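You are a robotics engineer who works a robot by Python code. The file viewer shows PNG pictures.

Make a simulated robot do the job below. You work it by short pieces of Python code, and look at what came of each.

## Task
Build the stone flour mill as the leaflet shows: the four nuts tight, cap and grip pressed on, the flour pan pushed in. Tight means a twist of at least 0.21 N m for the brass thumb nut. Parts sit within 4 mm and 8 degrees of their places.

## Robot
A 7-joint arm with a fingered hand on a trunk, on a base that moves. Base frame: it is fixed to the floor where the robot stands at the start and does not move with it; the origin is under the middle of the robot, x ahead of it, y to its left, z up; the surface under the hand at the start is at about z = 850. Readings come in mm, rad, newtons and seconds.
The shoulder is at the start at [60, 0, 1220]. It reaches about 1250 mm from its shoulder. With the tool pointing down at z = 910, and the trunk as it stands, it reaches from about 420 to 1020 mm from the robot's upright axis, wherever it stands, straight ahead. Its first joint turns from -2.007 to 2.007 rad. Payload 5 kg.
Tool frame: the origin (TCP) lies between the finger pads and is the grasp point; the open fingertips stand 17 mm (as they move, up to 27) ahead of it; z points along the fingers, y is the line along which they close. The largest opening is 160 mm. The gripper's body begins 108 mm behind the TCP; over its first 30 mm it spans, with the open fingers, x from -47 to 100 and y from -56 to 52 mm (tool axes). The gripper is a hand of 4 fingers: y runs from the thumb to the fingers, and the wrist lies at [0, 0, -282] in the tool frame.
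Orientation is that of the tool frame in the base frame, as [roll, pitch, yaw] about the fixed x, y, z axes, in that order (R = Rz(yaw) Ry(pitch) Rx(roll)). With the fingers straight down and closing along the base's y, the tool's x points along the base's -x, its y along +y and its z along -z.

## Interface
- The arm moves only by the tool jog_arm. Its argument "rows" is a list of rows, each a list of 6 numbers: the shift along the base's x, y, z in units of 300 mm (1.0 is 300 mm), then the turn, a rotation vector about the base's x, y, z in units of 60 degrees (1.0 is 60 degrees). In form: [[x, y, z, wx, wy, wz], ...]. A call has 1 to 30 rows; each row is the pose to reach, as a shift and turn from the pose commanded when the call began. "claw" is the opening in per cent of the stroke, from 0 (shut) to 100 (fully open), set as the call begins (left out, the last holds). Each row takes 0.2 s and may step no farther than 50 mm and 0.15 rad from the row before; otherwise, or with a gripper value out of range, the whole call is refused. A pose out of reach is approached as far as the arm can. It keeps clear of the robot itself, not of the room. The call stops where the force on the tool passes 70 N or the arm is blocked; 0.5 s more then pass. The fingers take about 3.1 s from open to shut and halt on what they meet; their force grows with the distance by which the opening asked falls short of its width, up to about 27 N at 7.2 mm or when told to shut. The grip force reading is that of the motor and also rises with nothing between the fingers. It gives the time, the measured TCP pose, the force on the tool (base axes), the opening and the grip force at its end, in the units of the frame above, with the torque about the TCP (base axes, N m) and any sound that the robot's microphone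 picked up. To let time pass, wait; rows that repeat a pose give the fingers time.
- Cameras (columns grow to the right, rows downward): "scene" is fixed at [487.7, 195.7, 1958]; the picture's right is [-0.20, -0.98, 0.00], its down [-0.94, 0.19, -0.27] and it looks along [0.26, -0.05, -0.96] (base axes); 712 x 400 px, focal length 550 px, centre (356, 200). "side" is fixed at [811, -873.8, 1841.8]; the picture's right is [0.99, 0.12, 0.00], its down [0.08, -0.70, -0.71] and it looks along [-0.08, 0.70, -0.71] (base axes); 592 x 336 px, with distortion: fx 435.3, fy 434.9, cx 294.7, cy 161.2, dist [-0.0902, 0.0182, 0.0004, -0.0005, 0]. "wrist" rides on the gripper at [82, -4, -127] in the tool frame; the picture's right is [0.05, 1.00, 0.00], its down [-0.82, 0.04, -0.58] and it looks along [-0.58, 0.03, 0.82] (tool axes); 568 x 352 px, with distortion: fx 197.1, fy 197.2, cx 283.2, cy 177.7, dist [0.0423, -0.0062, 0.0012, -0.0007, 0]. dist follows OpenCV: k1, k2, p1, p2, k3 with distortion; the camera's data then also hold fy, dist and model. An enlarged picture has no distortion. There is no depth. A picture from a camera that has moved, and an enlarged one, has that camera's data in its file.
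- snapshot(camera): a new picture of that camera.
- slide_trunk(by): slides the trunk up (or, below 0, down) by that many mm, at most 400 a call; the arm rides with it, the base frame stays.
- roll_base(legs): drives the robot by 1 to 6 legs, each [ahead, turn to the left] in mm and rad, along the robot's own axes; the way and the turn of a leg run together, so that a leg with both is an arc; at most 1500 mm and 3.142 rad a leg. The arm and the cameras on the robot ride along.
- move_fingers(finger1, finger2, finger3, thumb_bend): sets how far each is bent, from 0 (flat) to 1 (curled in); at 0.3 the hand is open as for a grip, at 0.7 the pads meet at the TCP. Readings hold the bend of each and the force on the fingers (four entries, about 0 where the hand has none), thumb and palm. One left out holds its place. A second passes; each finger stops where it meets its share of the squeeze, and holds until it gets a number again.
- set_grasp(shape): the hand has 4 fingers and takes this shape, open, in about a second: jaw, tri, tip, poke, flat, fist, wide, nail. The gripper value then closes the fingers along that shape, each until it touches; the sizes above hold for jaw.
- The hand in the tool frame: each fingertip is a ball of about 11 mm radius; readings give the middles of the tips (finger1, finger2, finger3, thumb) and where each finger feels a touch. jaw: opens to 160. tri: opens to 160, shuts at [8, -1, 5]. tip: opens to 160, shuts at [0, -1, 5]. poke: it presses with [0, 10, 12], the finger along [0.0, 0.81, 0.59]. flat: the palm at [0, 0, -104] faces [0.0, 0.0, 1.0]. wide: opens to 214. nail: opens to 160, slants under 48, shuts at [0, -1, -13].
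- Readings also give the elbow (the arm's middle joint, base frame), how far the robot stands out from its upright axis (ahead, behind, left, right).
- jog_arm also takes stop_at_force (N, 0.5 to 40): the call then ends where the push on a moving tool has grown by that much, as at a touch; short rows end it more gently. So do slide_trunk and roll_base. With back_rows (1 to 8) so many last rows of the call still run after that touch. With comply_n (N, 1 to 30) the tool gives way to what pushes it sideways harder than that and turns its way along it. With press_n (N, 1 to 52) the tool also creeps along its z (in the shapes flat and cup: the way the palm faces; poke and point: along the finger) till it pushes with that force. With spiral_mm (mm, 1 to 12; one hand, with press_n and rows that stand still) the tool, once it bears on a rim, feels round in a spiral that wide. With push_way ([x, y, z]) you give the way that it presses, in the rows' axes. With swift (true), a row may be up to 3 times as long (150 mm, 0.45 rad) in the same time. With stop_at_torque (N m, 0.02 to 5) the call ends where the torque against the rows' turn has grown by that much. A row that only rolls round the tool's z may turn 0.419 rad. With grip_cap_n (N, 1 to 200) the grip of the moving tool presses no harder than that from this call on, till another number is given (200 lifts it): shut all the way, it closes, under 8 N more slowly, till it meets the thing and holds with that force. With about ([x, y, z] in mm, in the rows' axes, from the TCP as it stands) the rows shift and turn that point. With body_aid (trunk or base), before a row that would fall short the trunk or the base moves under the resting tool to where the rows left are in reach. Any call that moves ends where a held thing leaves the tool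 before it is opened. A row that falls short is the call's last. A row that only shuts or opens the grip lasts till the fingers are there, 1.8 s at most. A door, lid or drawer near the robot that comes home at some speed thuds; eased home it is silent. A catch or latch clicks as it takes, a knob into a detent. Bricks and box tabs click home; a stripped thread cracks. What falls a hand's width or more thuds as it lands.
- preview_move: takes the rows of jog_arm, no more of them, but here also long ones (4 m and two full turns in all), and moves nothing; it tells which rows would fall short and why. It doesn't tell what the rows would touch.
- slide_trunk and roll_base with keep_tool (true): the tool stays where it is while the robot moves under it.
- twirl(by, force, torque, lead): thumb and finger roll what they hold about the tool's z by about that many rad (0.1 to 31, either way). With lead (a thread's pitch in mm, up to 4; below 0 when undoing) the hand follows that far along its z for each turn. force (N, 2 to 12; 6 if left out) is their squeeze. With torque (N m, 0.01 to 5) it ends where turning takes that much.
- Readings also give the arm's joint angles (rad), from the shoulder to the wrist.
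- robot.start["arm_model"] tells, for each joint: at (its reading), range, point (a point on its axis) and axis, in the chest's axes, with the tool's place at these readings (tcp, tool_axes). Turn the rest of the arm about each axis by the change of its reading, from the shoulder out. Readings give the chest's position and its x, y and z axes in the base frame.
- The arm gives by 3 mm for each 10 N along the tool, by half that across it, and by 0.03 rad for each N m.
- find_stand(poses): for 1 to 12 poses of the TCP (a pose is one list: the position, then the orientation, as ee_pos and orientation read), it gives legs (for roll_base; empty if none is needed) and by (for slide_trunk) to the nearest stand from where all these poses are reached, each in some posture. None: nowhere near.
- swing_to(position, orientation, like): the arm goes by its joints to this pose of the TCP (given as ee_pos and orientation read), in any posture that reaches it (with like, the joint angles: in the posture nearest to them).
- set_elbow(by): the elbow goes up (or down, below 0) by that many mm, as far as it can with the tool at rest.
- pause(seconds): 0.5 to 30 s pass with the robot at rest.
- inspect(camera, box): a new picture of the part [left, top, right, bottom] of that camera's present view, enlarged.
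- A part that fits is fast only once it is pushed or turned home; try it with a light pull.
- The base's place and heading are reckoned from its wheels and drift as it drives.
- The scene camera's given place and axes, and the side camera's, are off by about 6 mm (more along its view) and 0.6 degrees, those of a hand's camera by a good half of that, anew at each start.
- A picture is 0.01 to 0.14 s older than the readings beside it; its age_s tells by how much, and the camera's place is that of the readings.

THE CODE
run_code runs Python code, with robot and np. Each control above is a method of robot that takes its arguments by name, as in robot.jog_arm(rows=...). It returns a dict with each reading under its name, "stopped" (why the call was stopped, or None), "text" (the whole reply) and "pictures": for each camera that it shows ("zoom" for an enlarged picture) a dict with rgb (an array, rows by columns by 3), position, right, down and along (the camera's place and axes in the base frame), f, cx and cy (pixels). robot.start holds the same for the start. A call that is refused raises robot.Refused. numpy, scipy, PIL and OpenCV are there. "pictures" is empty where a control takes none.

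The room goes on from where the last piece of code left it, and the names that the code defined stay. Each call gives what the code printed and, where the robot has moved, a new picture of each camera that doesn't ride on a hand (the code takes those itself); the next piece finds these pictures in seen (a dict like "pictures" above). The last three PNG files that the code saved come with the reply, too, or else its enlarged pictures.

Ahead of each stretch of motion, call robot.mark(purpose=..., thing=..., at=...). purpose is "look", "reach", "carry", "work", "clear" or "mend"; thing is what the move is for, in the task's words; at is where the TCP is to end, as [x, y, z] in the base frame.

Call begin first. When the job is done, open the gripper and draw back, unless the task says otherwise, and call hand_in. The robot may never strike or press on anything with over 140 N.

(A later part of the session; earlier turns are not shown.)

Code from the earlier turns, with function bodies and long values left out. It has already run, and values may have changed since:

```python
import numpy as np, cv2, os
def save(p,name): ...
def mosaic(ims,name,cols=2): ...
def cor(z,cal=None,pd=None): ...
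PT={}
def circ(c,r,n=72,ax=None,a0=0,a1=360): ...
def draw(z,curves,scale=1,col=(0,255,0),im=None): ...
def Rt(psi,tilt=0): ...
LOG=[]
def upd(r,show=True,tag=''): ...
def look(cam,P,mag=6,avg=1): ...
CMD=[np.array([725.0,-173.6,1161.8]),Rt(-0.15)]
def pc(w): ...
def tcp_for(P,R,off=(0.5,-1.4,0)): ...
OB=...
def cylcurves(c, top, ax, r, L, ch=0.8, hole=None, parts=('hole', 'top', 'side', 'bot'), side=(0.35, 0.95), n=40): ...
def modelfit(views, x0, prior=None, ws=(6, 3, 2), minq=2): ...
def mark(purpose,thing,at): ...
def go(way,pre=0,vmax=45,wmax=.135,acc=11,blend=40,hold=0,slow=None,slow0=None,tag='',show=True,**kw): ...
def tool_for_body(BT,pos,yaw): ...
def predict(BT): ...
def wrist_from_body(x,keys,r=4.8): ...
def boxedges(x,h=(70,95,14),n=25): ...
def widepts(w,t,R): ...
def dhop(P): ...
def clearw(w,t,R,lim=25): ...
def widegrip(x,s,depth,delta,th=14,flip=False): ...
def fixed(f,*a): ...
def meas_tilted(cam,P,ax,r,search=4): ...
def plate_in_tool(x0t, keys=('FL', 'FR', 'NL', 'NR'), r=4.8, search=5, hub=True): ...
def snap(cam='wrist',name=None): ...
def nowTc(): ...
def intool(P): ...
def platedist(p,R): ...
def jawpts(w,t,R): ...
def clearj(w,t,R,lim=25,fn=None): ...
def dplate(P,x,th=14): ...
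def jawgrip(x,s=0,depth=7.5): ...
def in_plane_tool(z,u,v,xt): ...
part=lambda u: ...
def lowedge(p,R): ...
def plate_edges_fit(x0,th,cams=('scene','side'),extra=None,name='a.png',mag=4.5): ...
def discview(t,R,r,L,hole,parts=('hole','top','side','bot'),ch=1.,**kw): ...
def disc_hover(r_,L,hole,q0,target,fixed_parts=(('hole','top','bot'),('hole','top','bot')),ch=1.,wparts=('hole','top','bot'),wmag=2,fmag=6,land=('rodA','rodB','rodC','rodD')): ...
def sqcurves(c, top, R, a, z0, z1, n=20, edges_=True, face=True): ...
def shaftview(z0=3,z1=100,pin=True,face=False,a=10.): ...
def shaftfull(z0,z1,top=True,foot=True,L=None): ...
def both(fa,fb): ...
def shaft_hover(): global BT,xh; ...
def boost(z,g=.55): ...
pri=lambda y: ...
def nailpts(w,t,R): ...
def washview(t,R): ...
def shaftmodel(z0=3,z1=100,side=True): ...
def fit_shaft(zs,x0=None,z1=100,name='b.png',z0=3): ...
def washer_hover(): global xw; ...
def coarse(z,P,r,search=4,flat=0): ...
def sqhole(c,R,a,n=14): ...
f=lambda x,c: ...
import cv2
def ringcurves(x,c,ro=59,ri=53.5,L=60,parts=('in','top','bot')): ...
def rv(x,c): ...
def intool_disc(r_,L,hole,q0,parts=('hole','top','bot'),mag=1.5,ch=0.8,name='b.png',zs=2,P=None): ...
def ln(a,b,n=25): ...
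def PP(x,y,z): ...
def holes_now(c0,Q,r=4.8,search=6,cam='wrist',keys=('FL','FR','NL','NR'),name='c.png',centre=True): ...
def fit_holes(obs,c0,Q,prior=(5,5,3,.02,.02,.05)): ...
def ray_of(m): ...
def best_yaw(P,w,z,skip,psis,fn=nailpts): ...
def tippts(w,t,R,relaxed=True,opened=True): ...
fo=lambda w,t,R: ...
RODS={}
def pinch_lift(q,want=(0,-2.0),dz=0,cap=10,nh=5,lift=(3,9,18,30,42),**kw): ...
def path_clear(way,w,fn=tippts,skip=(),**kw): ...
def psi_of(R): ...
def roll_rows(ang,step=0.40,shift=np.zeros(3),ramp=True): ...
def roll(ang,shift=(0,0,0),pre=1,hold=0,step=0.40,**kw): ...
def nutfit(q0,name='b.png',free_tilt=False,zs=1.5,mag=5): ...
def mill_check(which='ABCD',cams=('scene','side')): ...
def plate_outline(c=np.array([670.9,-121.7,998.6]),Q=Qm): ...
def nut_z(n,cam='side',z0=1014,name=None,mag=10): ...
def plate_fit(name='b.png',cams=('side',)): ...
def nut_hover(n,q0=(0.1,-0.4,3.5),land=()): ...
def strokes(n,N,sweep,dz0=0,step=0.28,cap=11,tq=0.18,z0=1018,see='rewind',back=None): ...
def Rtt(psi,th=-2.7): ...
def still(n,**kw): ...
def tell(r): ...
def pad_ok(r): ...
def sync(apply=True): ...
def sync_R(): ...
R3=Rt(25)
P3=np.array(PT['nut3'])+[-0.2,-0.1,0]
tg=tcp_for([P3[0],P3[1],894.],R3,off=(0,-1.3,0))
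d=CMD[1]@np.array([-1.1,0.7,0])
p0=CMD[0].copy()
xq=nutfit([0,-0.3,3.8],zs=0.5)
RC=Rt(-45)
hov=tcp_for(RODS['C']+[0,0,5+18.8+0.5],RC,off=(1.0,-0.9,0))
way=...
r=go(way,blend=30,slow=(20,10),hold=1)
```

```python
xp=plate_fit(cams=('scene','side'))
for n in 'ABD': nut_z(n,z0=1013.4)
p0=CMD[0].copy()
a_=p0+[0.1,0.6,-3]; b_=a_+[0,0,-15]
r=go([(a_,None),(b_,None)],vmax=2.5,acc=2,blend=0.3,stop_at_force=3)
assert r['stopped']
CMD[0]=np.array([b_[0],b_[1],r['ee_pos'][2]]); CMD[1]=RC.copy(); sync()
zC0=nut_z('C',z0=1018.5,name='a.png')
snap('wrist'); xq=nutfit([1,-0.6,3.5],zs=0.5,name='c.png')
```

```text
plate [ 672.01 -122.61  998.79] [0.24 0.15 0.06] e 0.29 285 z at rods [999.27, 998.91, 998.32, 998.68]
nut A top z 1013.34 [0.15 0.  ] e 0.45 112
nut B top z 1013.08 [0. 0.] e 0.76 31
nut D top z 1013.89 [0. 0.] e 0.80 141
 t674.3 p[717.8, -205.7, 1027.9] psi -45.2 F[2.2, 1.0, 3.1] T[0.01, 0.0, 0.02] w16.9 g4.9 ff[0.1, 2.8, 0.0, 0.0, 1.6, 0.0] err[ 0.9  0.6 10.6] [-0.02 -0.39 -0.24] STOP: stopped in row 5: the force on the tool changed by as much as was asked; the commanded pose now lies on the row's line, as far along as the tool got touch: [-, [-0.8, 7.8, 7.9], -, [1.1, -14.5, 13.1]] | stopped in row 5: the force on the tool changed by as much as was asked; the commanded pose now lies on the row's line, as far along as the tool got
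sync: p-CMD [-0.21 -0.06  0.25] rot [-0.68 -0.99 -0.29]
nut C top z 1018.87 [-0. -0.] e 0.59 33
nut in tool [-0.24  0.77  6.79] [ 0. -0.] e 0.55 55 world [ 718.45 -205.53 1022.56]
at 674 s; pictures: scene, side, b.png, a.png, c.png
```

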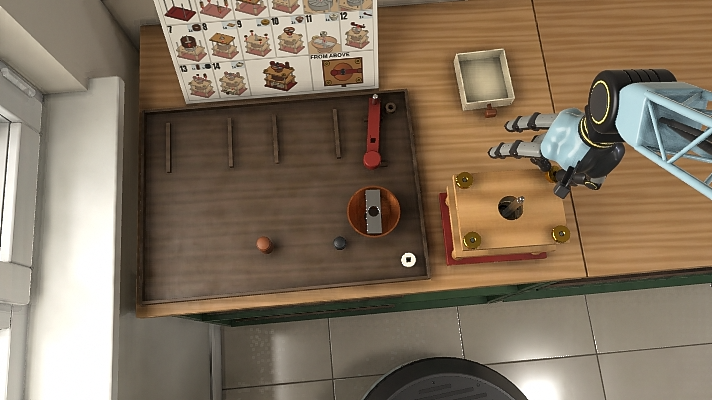

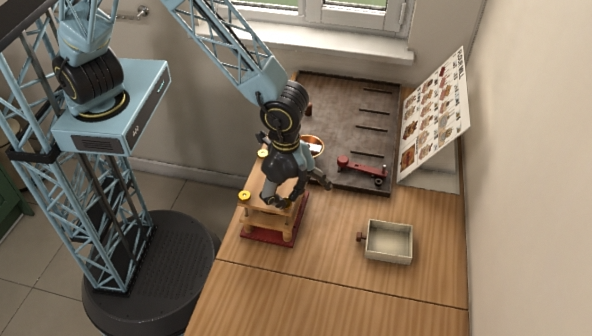

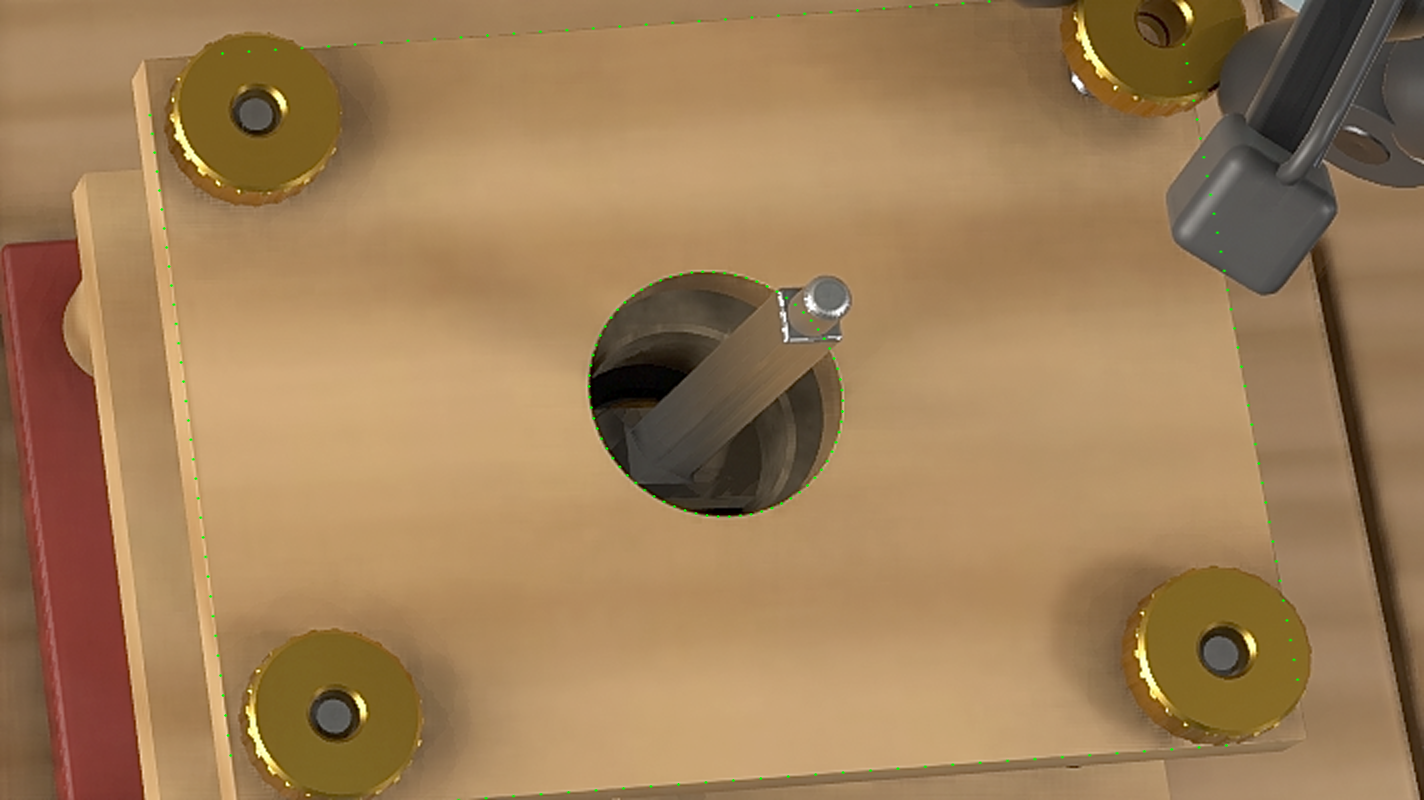

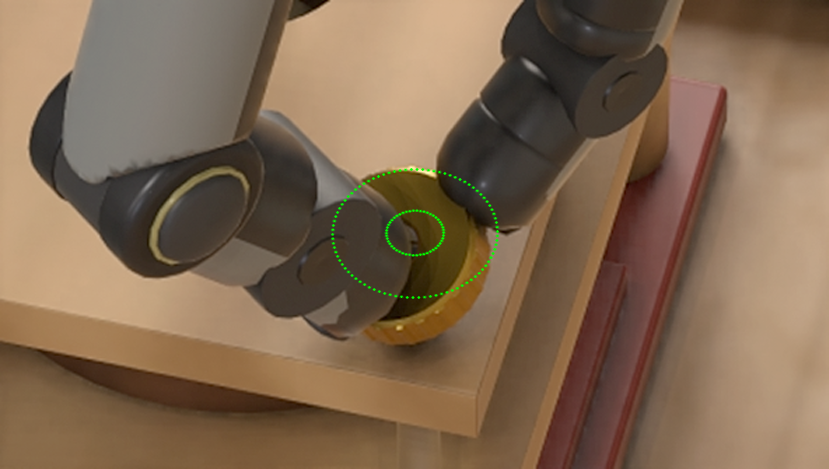

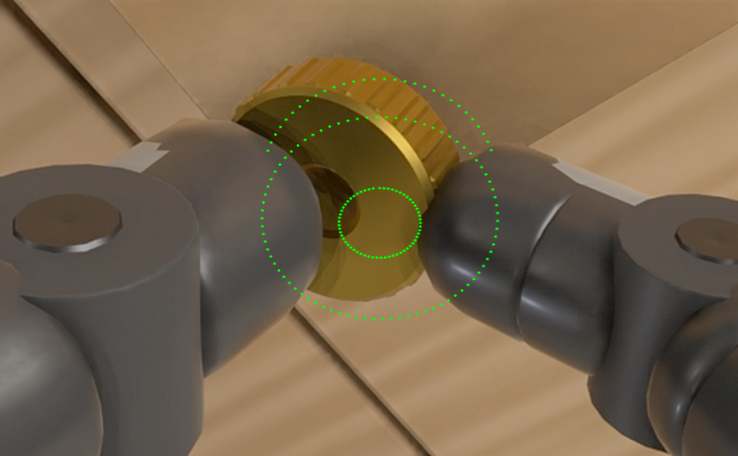

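```python
snap('wrist'); t,R=nowTc()
P=RODS['C']+[0,0,8]
zs=[boost(look('wrist',P,5,avg=3),0.55),boost(look('side',P,12,avg=3),0.55),boost(look('scene',P,12,avg=3),0.55)]
def tn(x,c):
    top=np.array(x[:3]); ax=np.array([x[3],x[4],-1.]); ax/=np.linalg.norm(ax)
    return cylcurves(c,top,ax,15.05,9.6,ch=0.6,hole=(5.0,0.0),parts=('hole','bot'),n=60)+[circ(top,14.45,n=80,ax=ax)]
best=None
y=R[:,1]
for tl in (0.4,0.6,0.8):
  for dy in (-7,-4):
    for z0 in (1016,1019,1022):
        x0=np.r_[RODS['C'][:2]+dy*y[:2],z0,tl*y[0],tl*y[1]]
        try: x,e,k=modelfit([(z,tn) for z in zs],x0,lambda v:(v-x0)/np.array([4,4,4,.2,.2]),ws=(14,8,4,2))
        except Exception as ex: continue
        sc=k/(0.3+e)
        if best is None or sc>best[0]: best=(sc,x,e,k)
_,xn,e,k=best; ax=np.array([xn[3],xn[4],-1.]); ax/=np.linalg.norm(ax)
print(np.round(xn[:3]-RODS['C'],2),'tilt',np.degrees(np.arccos(-ax[2])),'dir',np.degrees(np.arctan2(ax[1],ax[0])),e,k)
print('foot-rod',np.round(xn[:3]+15*ax-RODS['C'],2),'in tool',np.round(R.T@(xn[:3]-t),1),np.round(R.T@ax,2))
ims=[draw(z,tn(xn,cor(z))+[circ(RODS['C'],3,n=20)],scale=1.3) for z in zs]
mosaic(ims,'a.png',cols=2)
mosaic([cv2.resize(z['rgb'],None,fx=1.3,fy=1.3) for z in zs],'b.png',cols=2)
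tell(LOG[-1]); print(t)
```

```text
[-3.29 -3.8   8.97] tilt 26.041421312570606 dir 50.233955931120605 0.6383889891649378 241
foot-rod [ 0.93  1.26 -4.5 ] in tool [ 0.6 -7.2  9.3] [0.05 0.43 0.9 ]
674.3 z 1027.9 g 4.9 w 16.9 F [2.2, 1.0, 3.1] None T [0.01, 0.0, 0.02] | f [0.6, 14.9, 5.6] [-0.8, 7.8, 7.9] | t [-0.4, -19.3, 3.3] [1.1, -14.5, 13.1] 2.8 1.6 stopped in row 5: the force on the tool changed by as much as was asked; the commanded pose now lies on the row's line, as far along as the tool got
[ 717.68 -205.9  1029.34]
at 674 s; pictures: a.png, b.png
```

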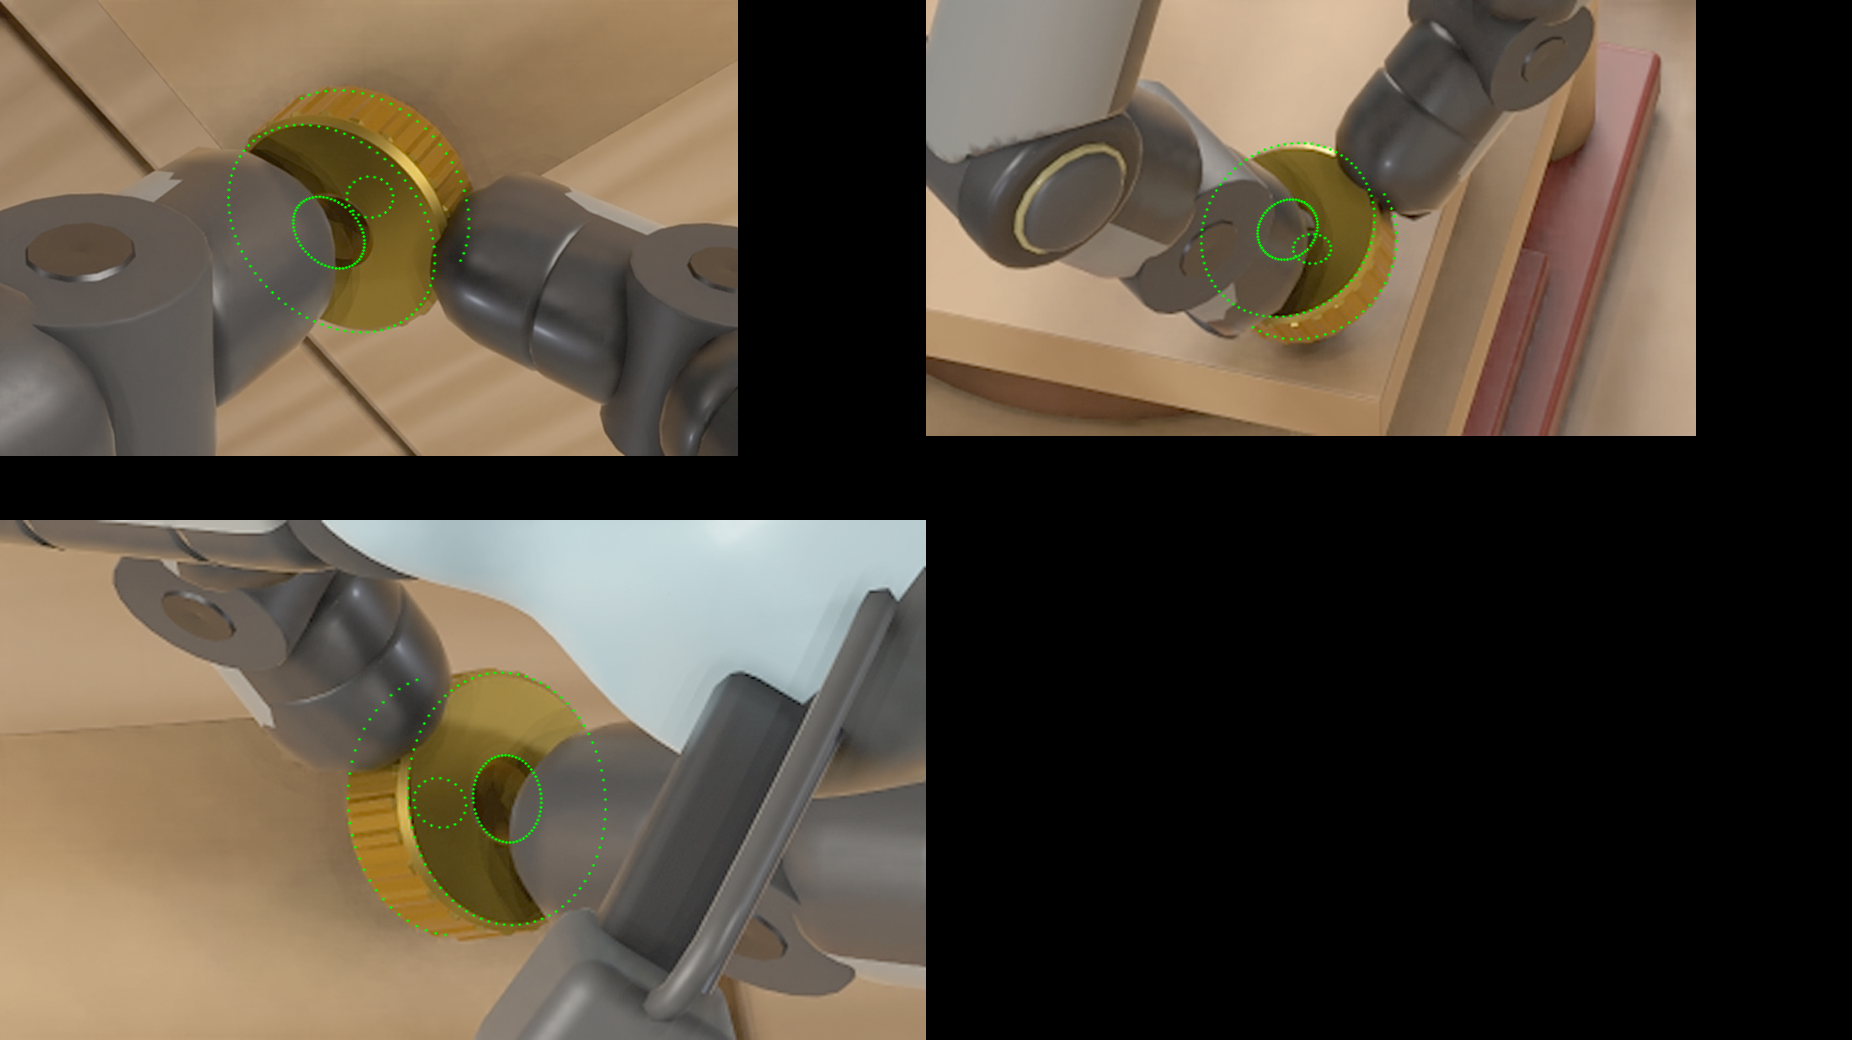

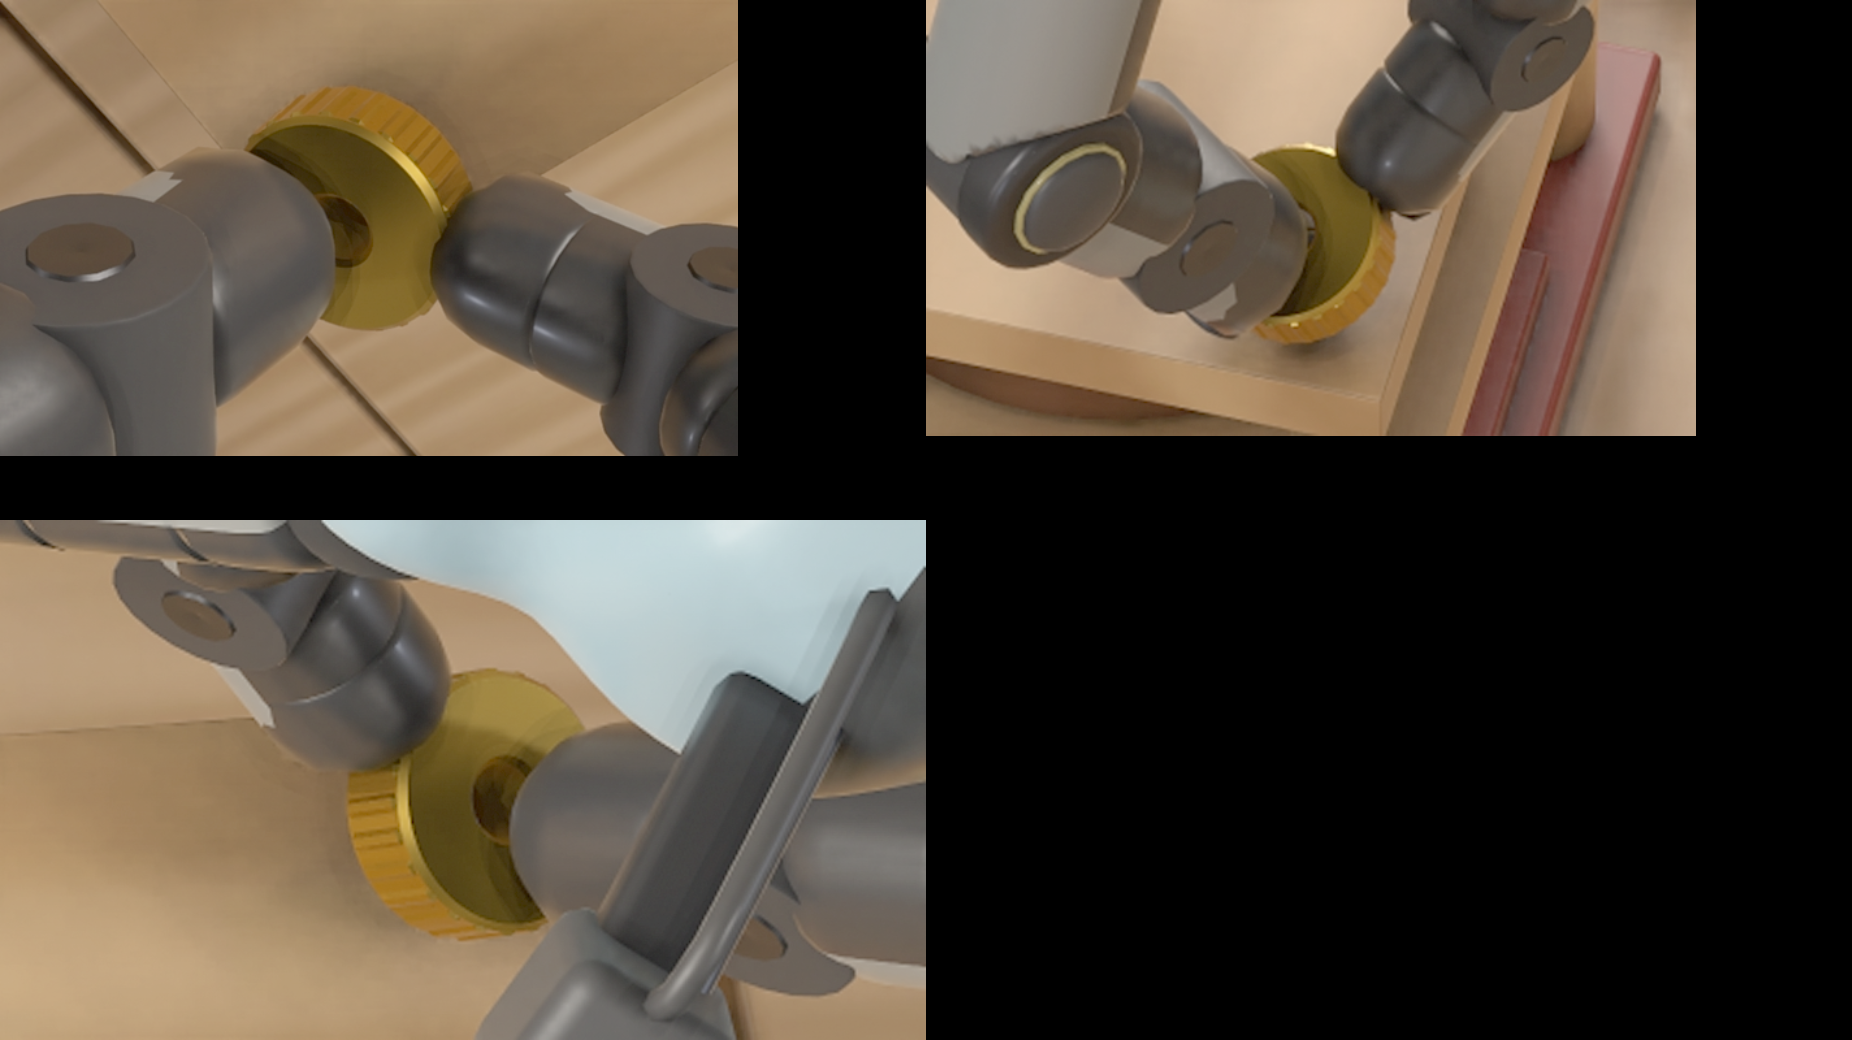

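```python
mark('mend','thumb nut',[RODS['C'][0],RODS['C'][1],1020])
p0=CMD[0].copy()
r=go([(p0+[-0.8,-0.8,2.5],None)],vmax=1.2,acc=1.2,claw=pc(48),hold=3); tell(r); print(r.get('sound'))
def tilted_nut(n,x0s,name='a.png'):
    snap('wrist'); t,R=nowTc(); P=RODS[n]+[0,0,8]
    zs=[boost(look('wrist',P,5,avg=2),0.55),boost(look('side',P,12,avg=2),0.55),boost(look('scene',P,12,avg=2),0.55)]
    best=None
    for x0 in x0s:
        x0=np.array(x0,float)
        try: x,e,k=modelfit([(z,tn) for z in zs],x0,lambda v:(v-x0)/np.array([4,4,4,.2,.2]),ws=(14,8,4,2))
        except Exception: continue
        sc=k/(0.3+e)
        if best is None or sc>best[0]: best=(sc,x,e,k)
    _,xn,e,k=best; ax=np.array([xn[3],xn[4],-1.]); ax/=np.linalg.norm(ax)
    print('top-rod',np.round(xn[:3]-RODS[n],2),'tilt %.1f dir %.0f e %.2f'%(np.degrees(np.arccos(-ax[2])),np.degrees(np.arctan2(ax[1],ax[0])),e),k,'foot-rod',np.round(xn[:3]+15*ax-RODS[n],2),'in tool',np.round(R.T@(xn[:3]-t),1),np.round(R.T@ax,2))
    mosaic([draw(z,tn(xn,cor(z)),scale=1.1) for z in zs],name,cols=3)
    return xn
xn=tilted_nut('C',[xn,np.r_[RODS['C'][:2],1018.5,0,0],(xn+np.r_[RODS['C'][:2],1018.5,0,0])/2])
```

```text
t676.2 p[714.9, -207.5, 1028.9] psi -45.2 F[-0.43, 0.15, 0.17] T[0.03, 0.02, 0.01] w49.4 g0.1 ff[0.0, 0.0, 0.0, 0.0, 0.0, 0.0] err[-1.  -0.4 -1.7] [-0.1  -0.31 -0.24] 
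676.2 z 1028.9 g 0.1 w 49.4 F [0.4, 0.2, 0.2] [-0.43, 0.15, 0.17] T [0.03, 0.02, 0.01] | f [0.6, 35.3, 5.8] None | t [-0.5, -36.8, 4.4] None 0.0 0.0 
None
top-rod [-2.93 -3.73  9.03] tilt 22.6 dir 54 e 0.57 420 foot-rod [ 0.48  0.92 -4.82] in tool [ 0.8 -3.4  9.6] [0.07 0.38 0.92]
at 676 s; pictures: scene, side
```

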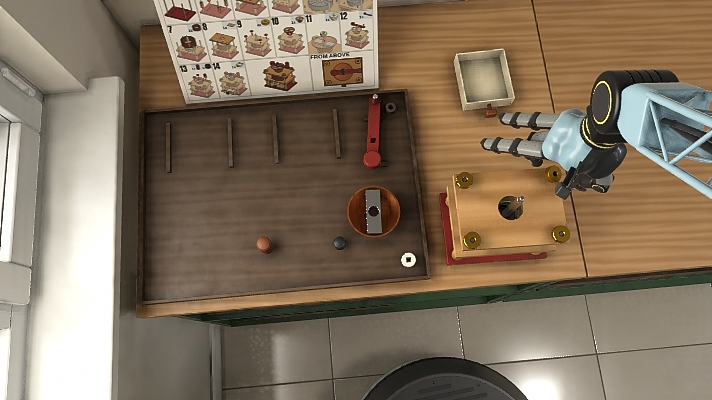

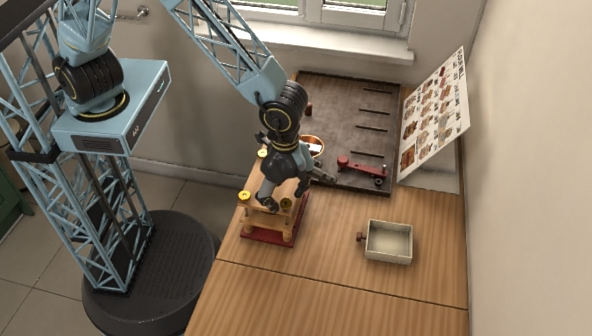

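```python
ud=np.array([np.cos(np.radians(54)),np.sin(np.radians(54)),0]); Rm_=Rt(-126)
tg=RODS['C']+ud*-3.35+0.4*Rm_[:,1]+[0.5,0.4,0]; tg[2]=1021.8
p0=CMD[0].copy()
r=go([(np.r_[tg[:2],1029.5],Rm_),(tg,None)],claw=pc(44),blend=1,vmax=4,acc=3,hold=1); tell(r)
xn=tilted_nut('C',[xn])
```

```text
t679.2 p[714.4, -209.5, 1022.0] psi -126.3 F[0.1, -0.3, -0.8] T[0.0, 0.0, -0.01] w44.3 g0.0 ff[0.1, 0.0, 0.1, 0.0, 0.0, 0.0] err[ 0.  -0.2  0.2] [-0.27  0.02 -0.31] 
679.2 z 1022.0 g 0.0 w 44.3 F [0.1, -0.3, -0.8] None T [0.0, 0.0, -0.01] | f [-0.5, 32.5, 5.8] None | t [0.3, -34.3, 3.9] None 0.0 0.0 
top-rod [-2.58 -3.05  7.53] tilt 22.1 dir 53 e 0.69 294 foot-rod [ 0.8   1.47 -6.37] in tool [-2.2 -1.   2.6] [ 0.38 -0.    0.93]
at 679 s; pictures: scene, side
```

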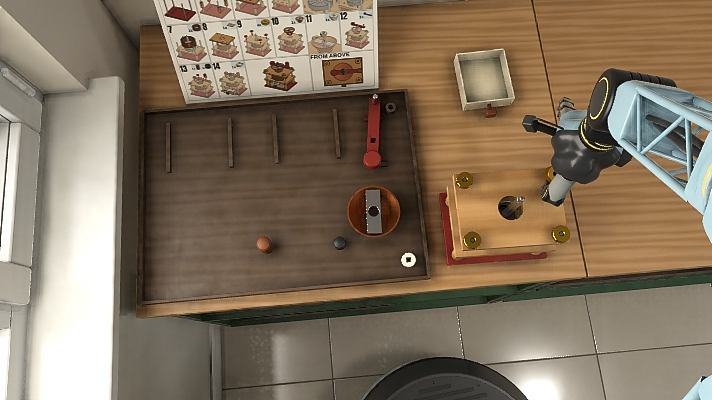

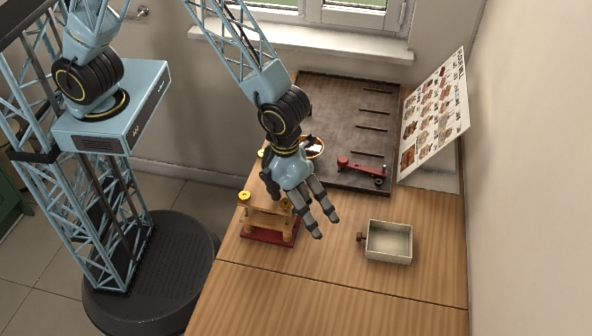

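```python
d=-0.8*ud+[0,0,-0.7]
rows=[np.r_[d/300,0,0,0].tolist()]*7
r=robot.jog_arm(rows=rows,claw=0,grip_cap_n=6); upd(r,False); CMD[0]=CMD[0]+d; tell(r)
p0=CMD[0].copy()
r=go([(p0+3.9*ud+[0,0,0.3],None)],vmax=1.0,acc=1,hold=1,stop_at_force=5); tell(r)
xn=tilted_nut('C',[xn,np.r_[RODS['C'][:2],1019,0,0],(xn+np.r_[RODS['C'][:2],1019,0,0])/2])
z=look('wrist',RODS['C']+[0,0,8],5); save(boost(z),'b.png')
```

```text
681.1 z 1020.3 g 5.6 w 23.5 F [-1.0, -0.4, -0.4] [-0.27, -0.07, 0.12] T [-0.02, -0.03, -0.02] | f [0.0, 21.5, 5.3] [3.2, 13.7, 6.1] | t [0.1, -25.6, 3.6] [2.0, -15.2, 3.3] 5.3 5.7 
 t683.0 p[714.6, -209.4, 1020.2] psi -126.3 F[-2.1, -2.5, 0.5] T[0.01, 0.02, -0.01] w23.5 g6.7 ff[0.0, 6.1, 0.1, 0.0, 6.2, 0.1] err[-1.6 -2.6 -1.2] [-0.27  0.02 -0.31] STOP: stopped in row 6: the force on the tool changed by as much as was asked; the commanded pose now lies on the row's line, as far along as the tool got touch: [-, [1.8, 13.9, 6.3], -, [2.8, -14.8, 4.1]] | stopped in row 6: the force on the tool changed by as much as was asked; the commanded pose now lies on the row's line, as far along as the tool got
683.0 z 1020.2 g 6.7 w 23.5 F [-2.1, -2.5, 0.5] None T [0.01, 0.02, -0.01] | f [0.0, 21.5, 5.3] [1.8, 13.9, 6.3] | t [-0.3, -24.9, 3.9] [2.8, -14.8, 4.1] 6.1 6.2 stopped in row 6: the force on the tool changed by as much as was asked; the commanded pose now lies on the row's line, as far along as the tool got
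top-rod [0.14 0.06 7.36] tilt 1.6 dir 55 e 0.76 358 foot-rod [ 0.37  0.4  -7.63] in tool [ 4.3 -0.3  0.9] [ 0.03 -0.    1.  ]
at 683 s; pictures: scene, side, b.png
```

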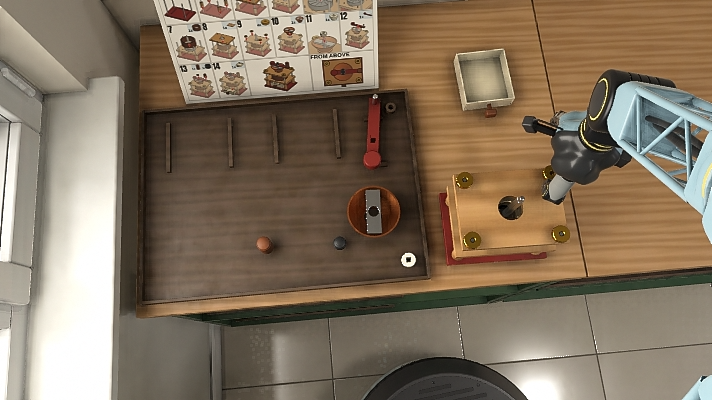

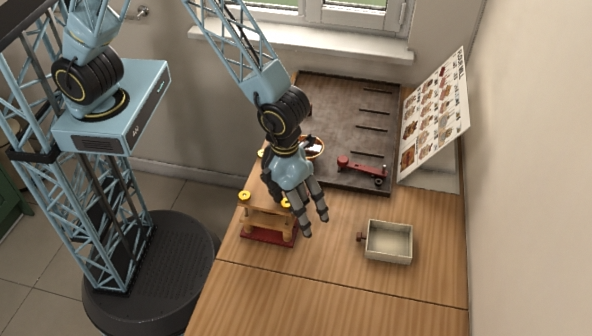

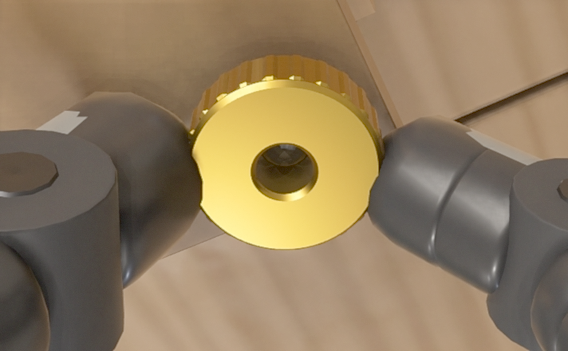

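```python
CMD[1]=Rm_.copy(); sync()
mark('work','thumb nut',[RODS['C'][0],RODS['C'][1],1017.5])
sh=np.r_[RODS['C'][:2]+[0.3,0.3]-CMD[0][:2],1018.6-CMD[0][2]]; print(sh)
r,a=roll(np.radians(83),pre=2,claw=pc(41),shift=sh,hold=1)
snap('wrist'); xq=nutfit([0,0,0.3],zs=0.7,name='a.png'); zC0=nut_z('C',z0=1018.5)
d=CMD[1]@np.array([xq[0],xq[1]+0.2,0])*0.7; d[2]=0
rows=[np.r_[d/300,0,0,0].tolist()]*4
r=robot.jog_arm(rows=rows,claw=0,grip_cap_n=10); upd(r,False); CMD[0]=CMD[0]+d; tell(r)
r,a=roll(-3.35,pre=1,step=0.25,shift=(0,0,-0.7),stop_at_torque=0.2); tell(r); turnC=-a
nut_z('C',z0=zC0-0.66,name='b.png')
snap('wrist'); xq=nutfit([0,0,0.3],zs=0.7,name='c.png')
```

```text
sync: p-CMD [ 0.36  0.42 -0.5 ] rot [-0.29 -0.22 -0.42]
[ 0.83  2.49 -1.1 ]
 t685.1 p[715.9, -205.9, 1018.6] psi -43.1 F[-0.9, 0.4, 0.5] T[0.01, -0.03, -0.01] w38.8 g0.2 ff[0.1, 0.1, 0.0, 0.0, 0.0, 0.0] 
   turned 1.45 q [0.586, 0.497, 0.279, 2.016, -0.223, 0.648, -0.981]
nut in tool [ 0.73  0.6  -0.51] [-0. -0.] e 0.62 129 world [ 715.14 -205.41 1018.44]
nut C top z 1018.60 [0. 0.] e 0.99 142
686.8 z 1019.2 g 10.2 w 25.2 F [-1.1, 0.7, -0.1] [-0.28, 0.7, 0.02] T [0.02, 0.0, 0.01] | f [-0.6, 21.6, 5.8] [-1.2, 14.0, 6.3] | t [-0.2, -25.0, 3.7] [-1.9, -14.8, 4.0] 8.7 8.6 
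 t690.4 p[715.4, -205.2, 1016.7] psi 124.5 F[-0.2, -1.2, 0.4] T[-0.06, -0.01, 0.01] w25.3 g8.4 ff[0.1, 8.8, 0.0, 0.1, 8.4, 0.1] touch: [-, [1.0, 15.0, 6.0], -, [-1.4, -15.3, 4.2]]
   turned -3.35 q [-0.086, 0.552, -0.553, 2.005, 0.442, 0.707, 1.794]
690.4 z 1016.7 g 8.4 w 25.3 F [-0.2, -1.2, 0.4] None T [-0.06, -0.01, 0.01] | f [-0.4, 23.7, 6.1] [1.0, 15.0, 6.0] | t [-0.2, -25.0, 3.7] [-1.4, -15.3, 4.2] 8.8 8.4 
nut C top z 1017.90 [0. 0.] e 0.77 129
nut in tool [0.31 0.56 0.01] [ 0. -0.] e 0.51 136 world [ 716.32 -206.56 1017.74]
at 690 s; pictures: scene, side, a.png, b.png, c.png
```

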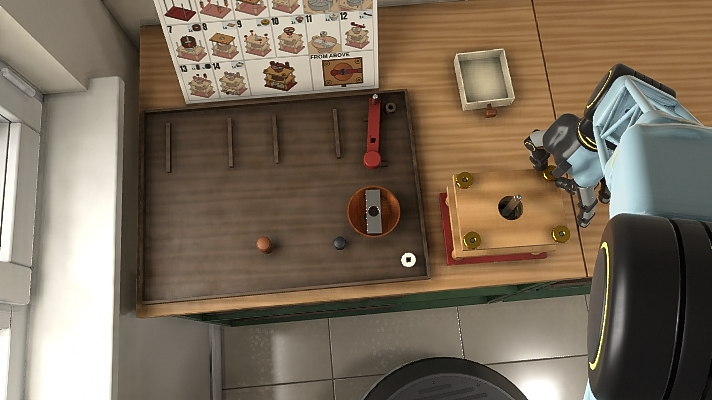

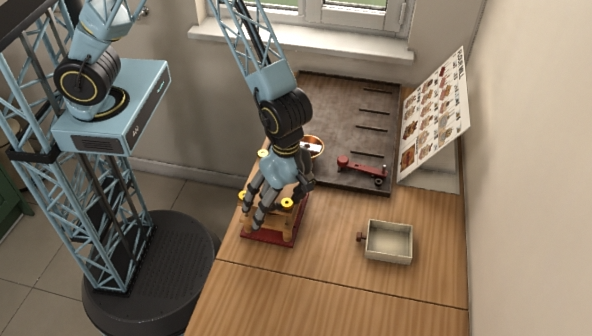

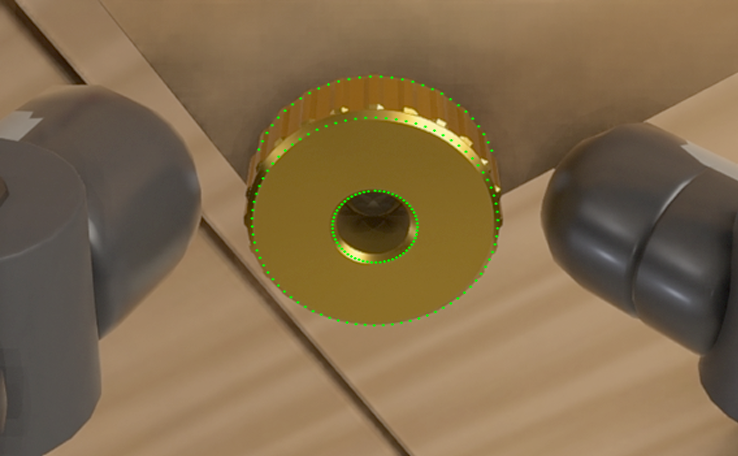

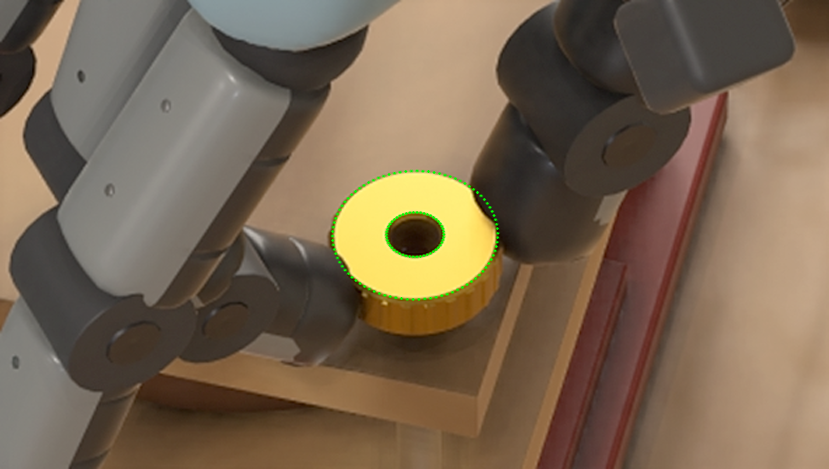

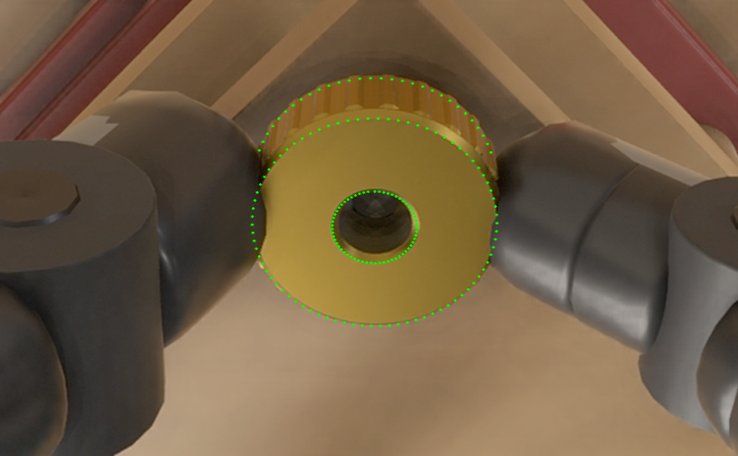

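```python
turnC+=strokes('C',6,3.35,dz0=0.0,z0=1017.9,see='end')
print(turnC); tell(LOG[-1])
snap('wrist'); xq=nutfit([0,0,3.6],zs=0.7,name='c.png')
```

```text
t694.5 p[715.9, -204.9, 1017.8] psi -43.0 F[0.5, -0.2, 0.1] T[-0.01, 0.01, 0.0] w39.3 g0.0 ff[0.0, 0.0, 0.1, 0.1, 0.1, 0.1] 
   turned 3.35 q [0.576, 0.499, 0.269, 2.014, -0.216, 0.646, -0.99]
 t698.9 p[715.5, -205.3, 1017.9] psi 124.5 F[-0.3, -0.8, 0.0] T[0.0, 0.02, 0.04] w24.7 g11.3 ff[0.1, 10.3, 0.0, 0.1, 8.9, 0.0] touch: [-, [1.4, 13.8, 6.9], -, [0.0, -15.3, 3.7]]
   turned -3.35 q [-0.087, 0.555, -0.557, 2.002, 0.443, 0.714, 1.792]
nut C top z 1017.23 [0. 0.] e 0.75 134
 t702.9 p[716.2, -204.8, 1018.1] psi -43.2 F[-0.9, 0.2, -0.4] T[0.02, 0.02, 0.02] w41.7 g0.0 ff[0.0, 0.0, 0.1, 0.0, 0.1, 0.1] 
   turned 3.35 q [0.593, 0.503, 0.29, 2.012, -0.229, 0.649, -0.974]
 t707.5 p[715.5, -205.1, 1018.0] psi 124.5 F[1.9, -0.7, 0.4] T[-0.07, -0.01, 0.03] w23.6 g10.9 ff[0.0, 8.6, 0.1, 0.0, 9.1, 0.1] touch: [-, [-1.6, 15.2, 5.8], -, [0.8, -13.7, 3.9]]
   turned -3.35 q [-0.096, 0.555, -0.562, 2.007, 0.445, 0.703, 1.791]
nut C top z 1016.51 [0. 0.] e 0.77 122
 t711.6 p[716.1, -205.4, 1017.9] psi -43.1 F[-0.4, -0.1, -0.4] T[0.01, 0.02, 0.01] w39.7 g0.0 ff[0.0, 0.0, 0.0, 0.1, 0.1, 0.1] 
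   turned 3.35 q [0.599, 0.501, 0.29, 2.016, -0.223, 0.646, -0.984]
 t716.3 p[716.4, -204.9, 1017.8] psi 124.8 F[-0.3, 0.6, -0.3] T[-0.04, 0.04, 0.05] w24.6 g11.0 ff[0.0, 10.3, 0.0, 0.0, 10.2, 0.0] touch: [-, [0.2, 15.2, 5.6], -, [-0.3, -13.9, 3.9]]
   turned -3.35 q [-0.094, 0.557, -0.562, 2.004, 0.449, 0.709, 1.784]
nut C top z 1016.02 [-0.  0.] e 0.76 128
 t720.3 p[715.4, -205.1, 1018.6] psi -43.1 F[0.0, 0.5, 0.0] T[0.01, -0.02, -0.01] w40.5 g0.0 ff[0.0, 0.0, 0.0, 0.0, 0.0, 0.0] 
   turned 3.35 q [0.592, 0.499, 0.286, 2.014, -0.225, 0.649, -0.979]
 t725.1 p[714.9, -206.4, 1017.5] psi 124.9 F[-1.1, 0.4, 0.4] T[0.01, 0.01, 0.03] w25.9 g11.0 ff[0.1, 9.3, 0.0, 0.1, 9.0, 0.0] touch: [-, [0.4, 14.5, 6.4], -, [-0.7, -14.7, 4.1]]
   turned -3.35 q [-0.091, 0.557, -0.562, 2.004, 0.447, 0.714, 1.778]
nut C top z 1015.43 [0. 0.] e 0.73 124
 t729.1 p[716.1, -204.3, 1019.3] psi -43.1 F[-0.3, 0.5, -0.3] T[0.0, -0.02, -0.01] w40.4 g0.0 ff[0.1, 0.0, 0.1, 0.0, 0.0, 0.0] 
   turned 3.35 q [0.59, 0.497, 0.281, 2.016, -0.22, 0.649, -0.988]
 t733.6 p[715.9, -204.7, 1018.8] psi 124.5 F[0.2, -2.4, 1.2] T[-0.01, -0.02, 0.01] w26.0 g11.0 ff[0.0, 10.0, 0.0, 0.0, 9.3, 0.0] touch: [-, [-1.6, 15.0, 6.0], -, [1.7, -14.0, 5.7]]
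   turned -3.35 q [-0.098, 0.555, -0.569, 2.005, 0.45, 0.712, 1.787]
nut C top z 1014.61 [-0.  0.] e 0.75 122
 t737.6 p[716.9, -204.0, 1019.0] psi -43.1 F[-0.3, -0.2, 0.0] T[-0.04, -0.02, -0.03] w40.8 g0.2 ff[0.0, 0.0, 0.0, 0.0, 0.1, 0.0] 
   turned 3.35 q [0.588, 0.497, 0.283, 2.014, -0.222, 0.649, -0.984]
 t742.0 p[715.2, -205.1, 1018.5] psi 124.4 F[-1.4, -2.7, 0.1] T[-0.02, -0.02, 0.02] w24.6 g11.0 ff[0.1, 10.9, 0.0, 0.0, 8.2, 0.1] touch: [-, [0.0, 14.5, 6.8], -, [0.5, -14.5, 6.7]]
   turned -3.35 q [-0.093, 0.552, -0.564, 2.007, 0.45, 0.71, 1.784]
nut C top z 1013.94 [0. 0.] e 0.72 122
23.450000000000003
742.0 z 1018.5 g 11.0 w 24.6 F [-1.4, -2.7, 0.1] None T [-0.02, -0.02, 0.02] | f [0.1, 21.7, 5.6] [0.0, 14.5, 6.8] | t [0.8, -25.4, 3.3] [0.5, -14.5, 6.7] 10.9 8.2 
nut in tool [ 0.49 -0.12  4.73] [ 0. -0.] e 0.58 128 world [ 716.36 -206.92 1014.5 ]
at 742 s; pictures: scene, side, c.png
```

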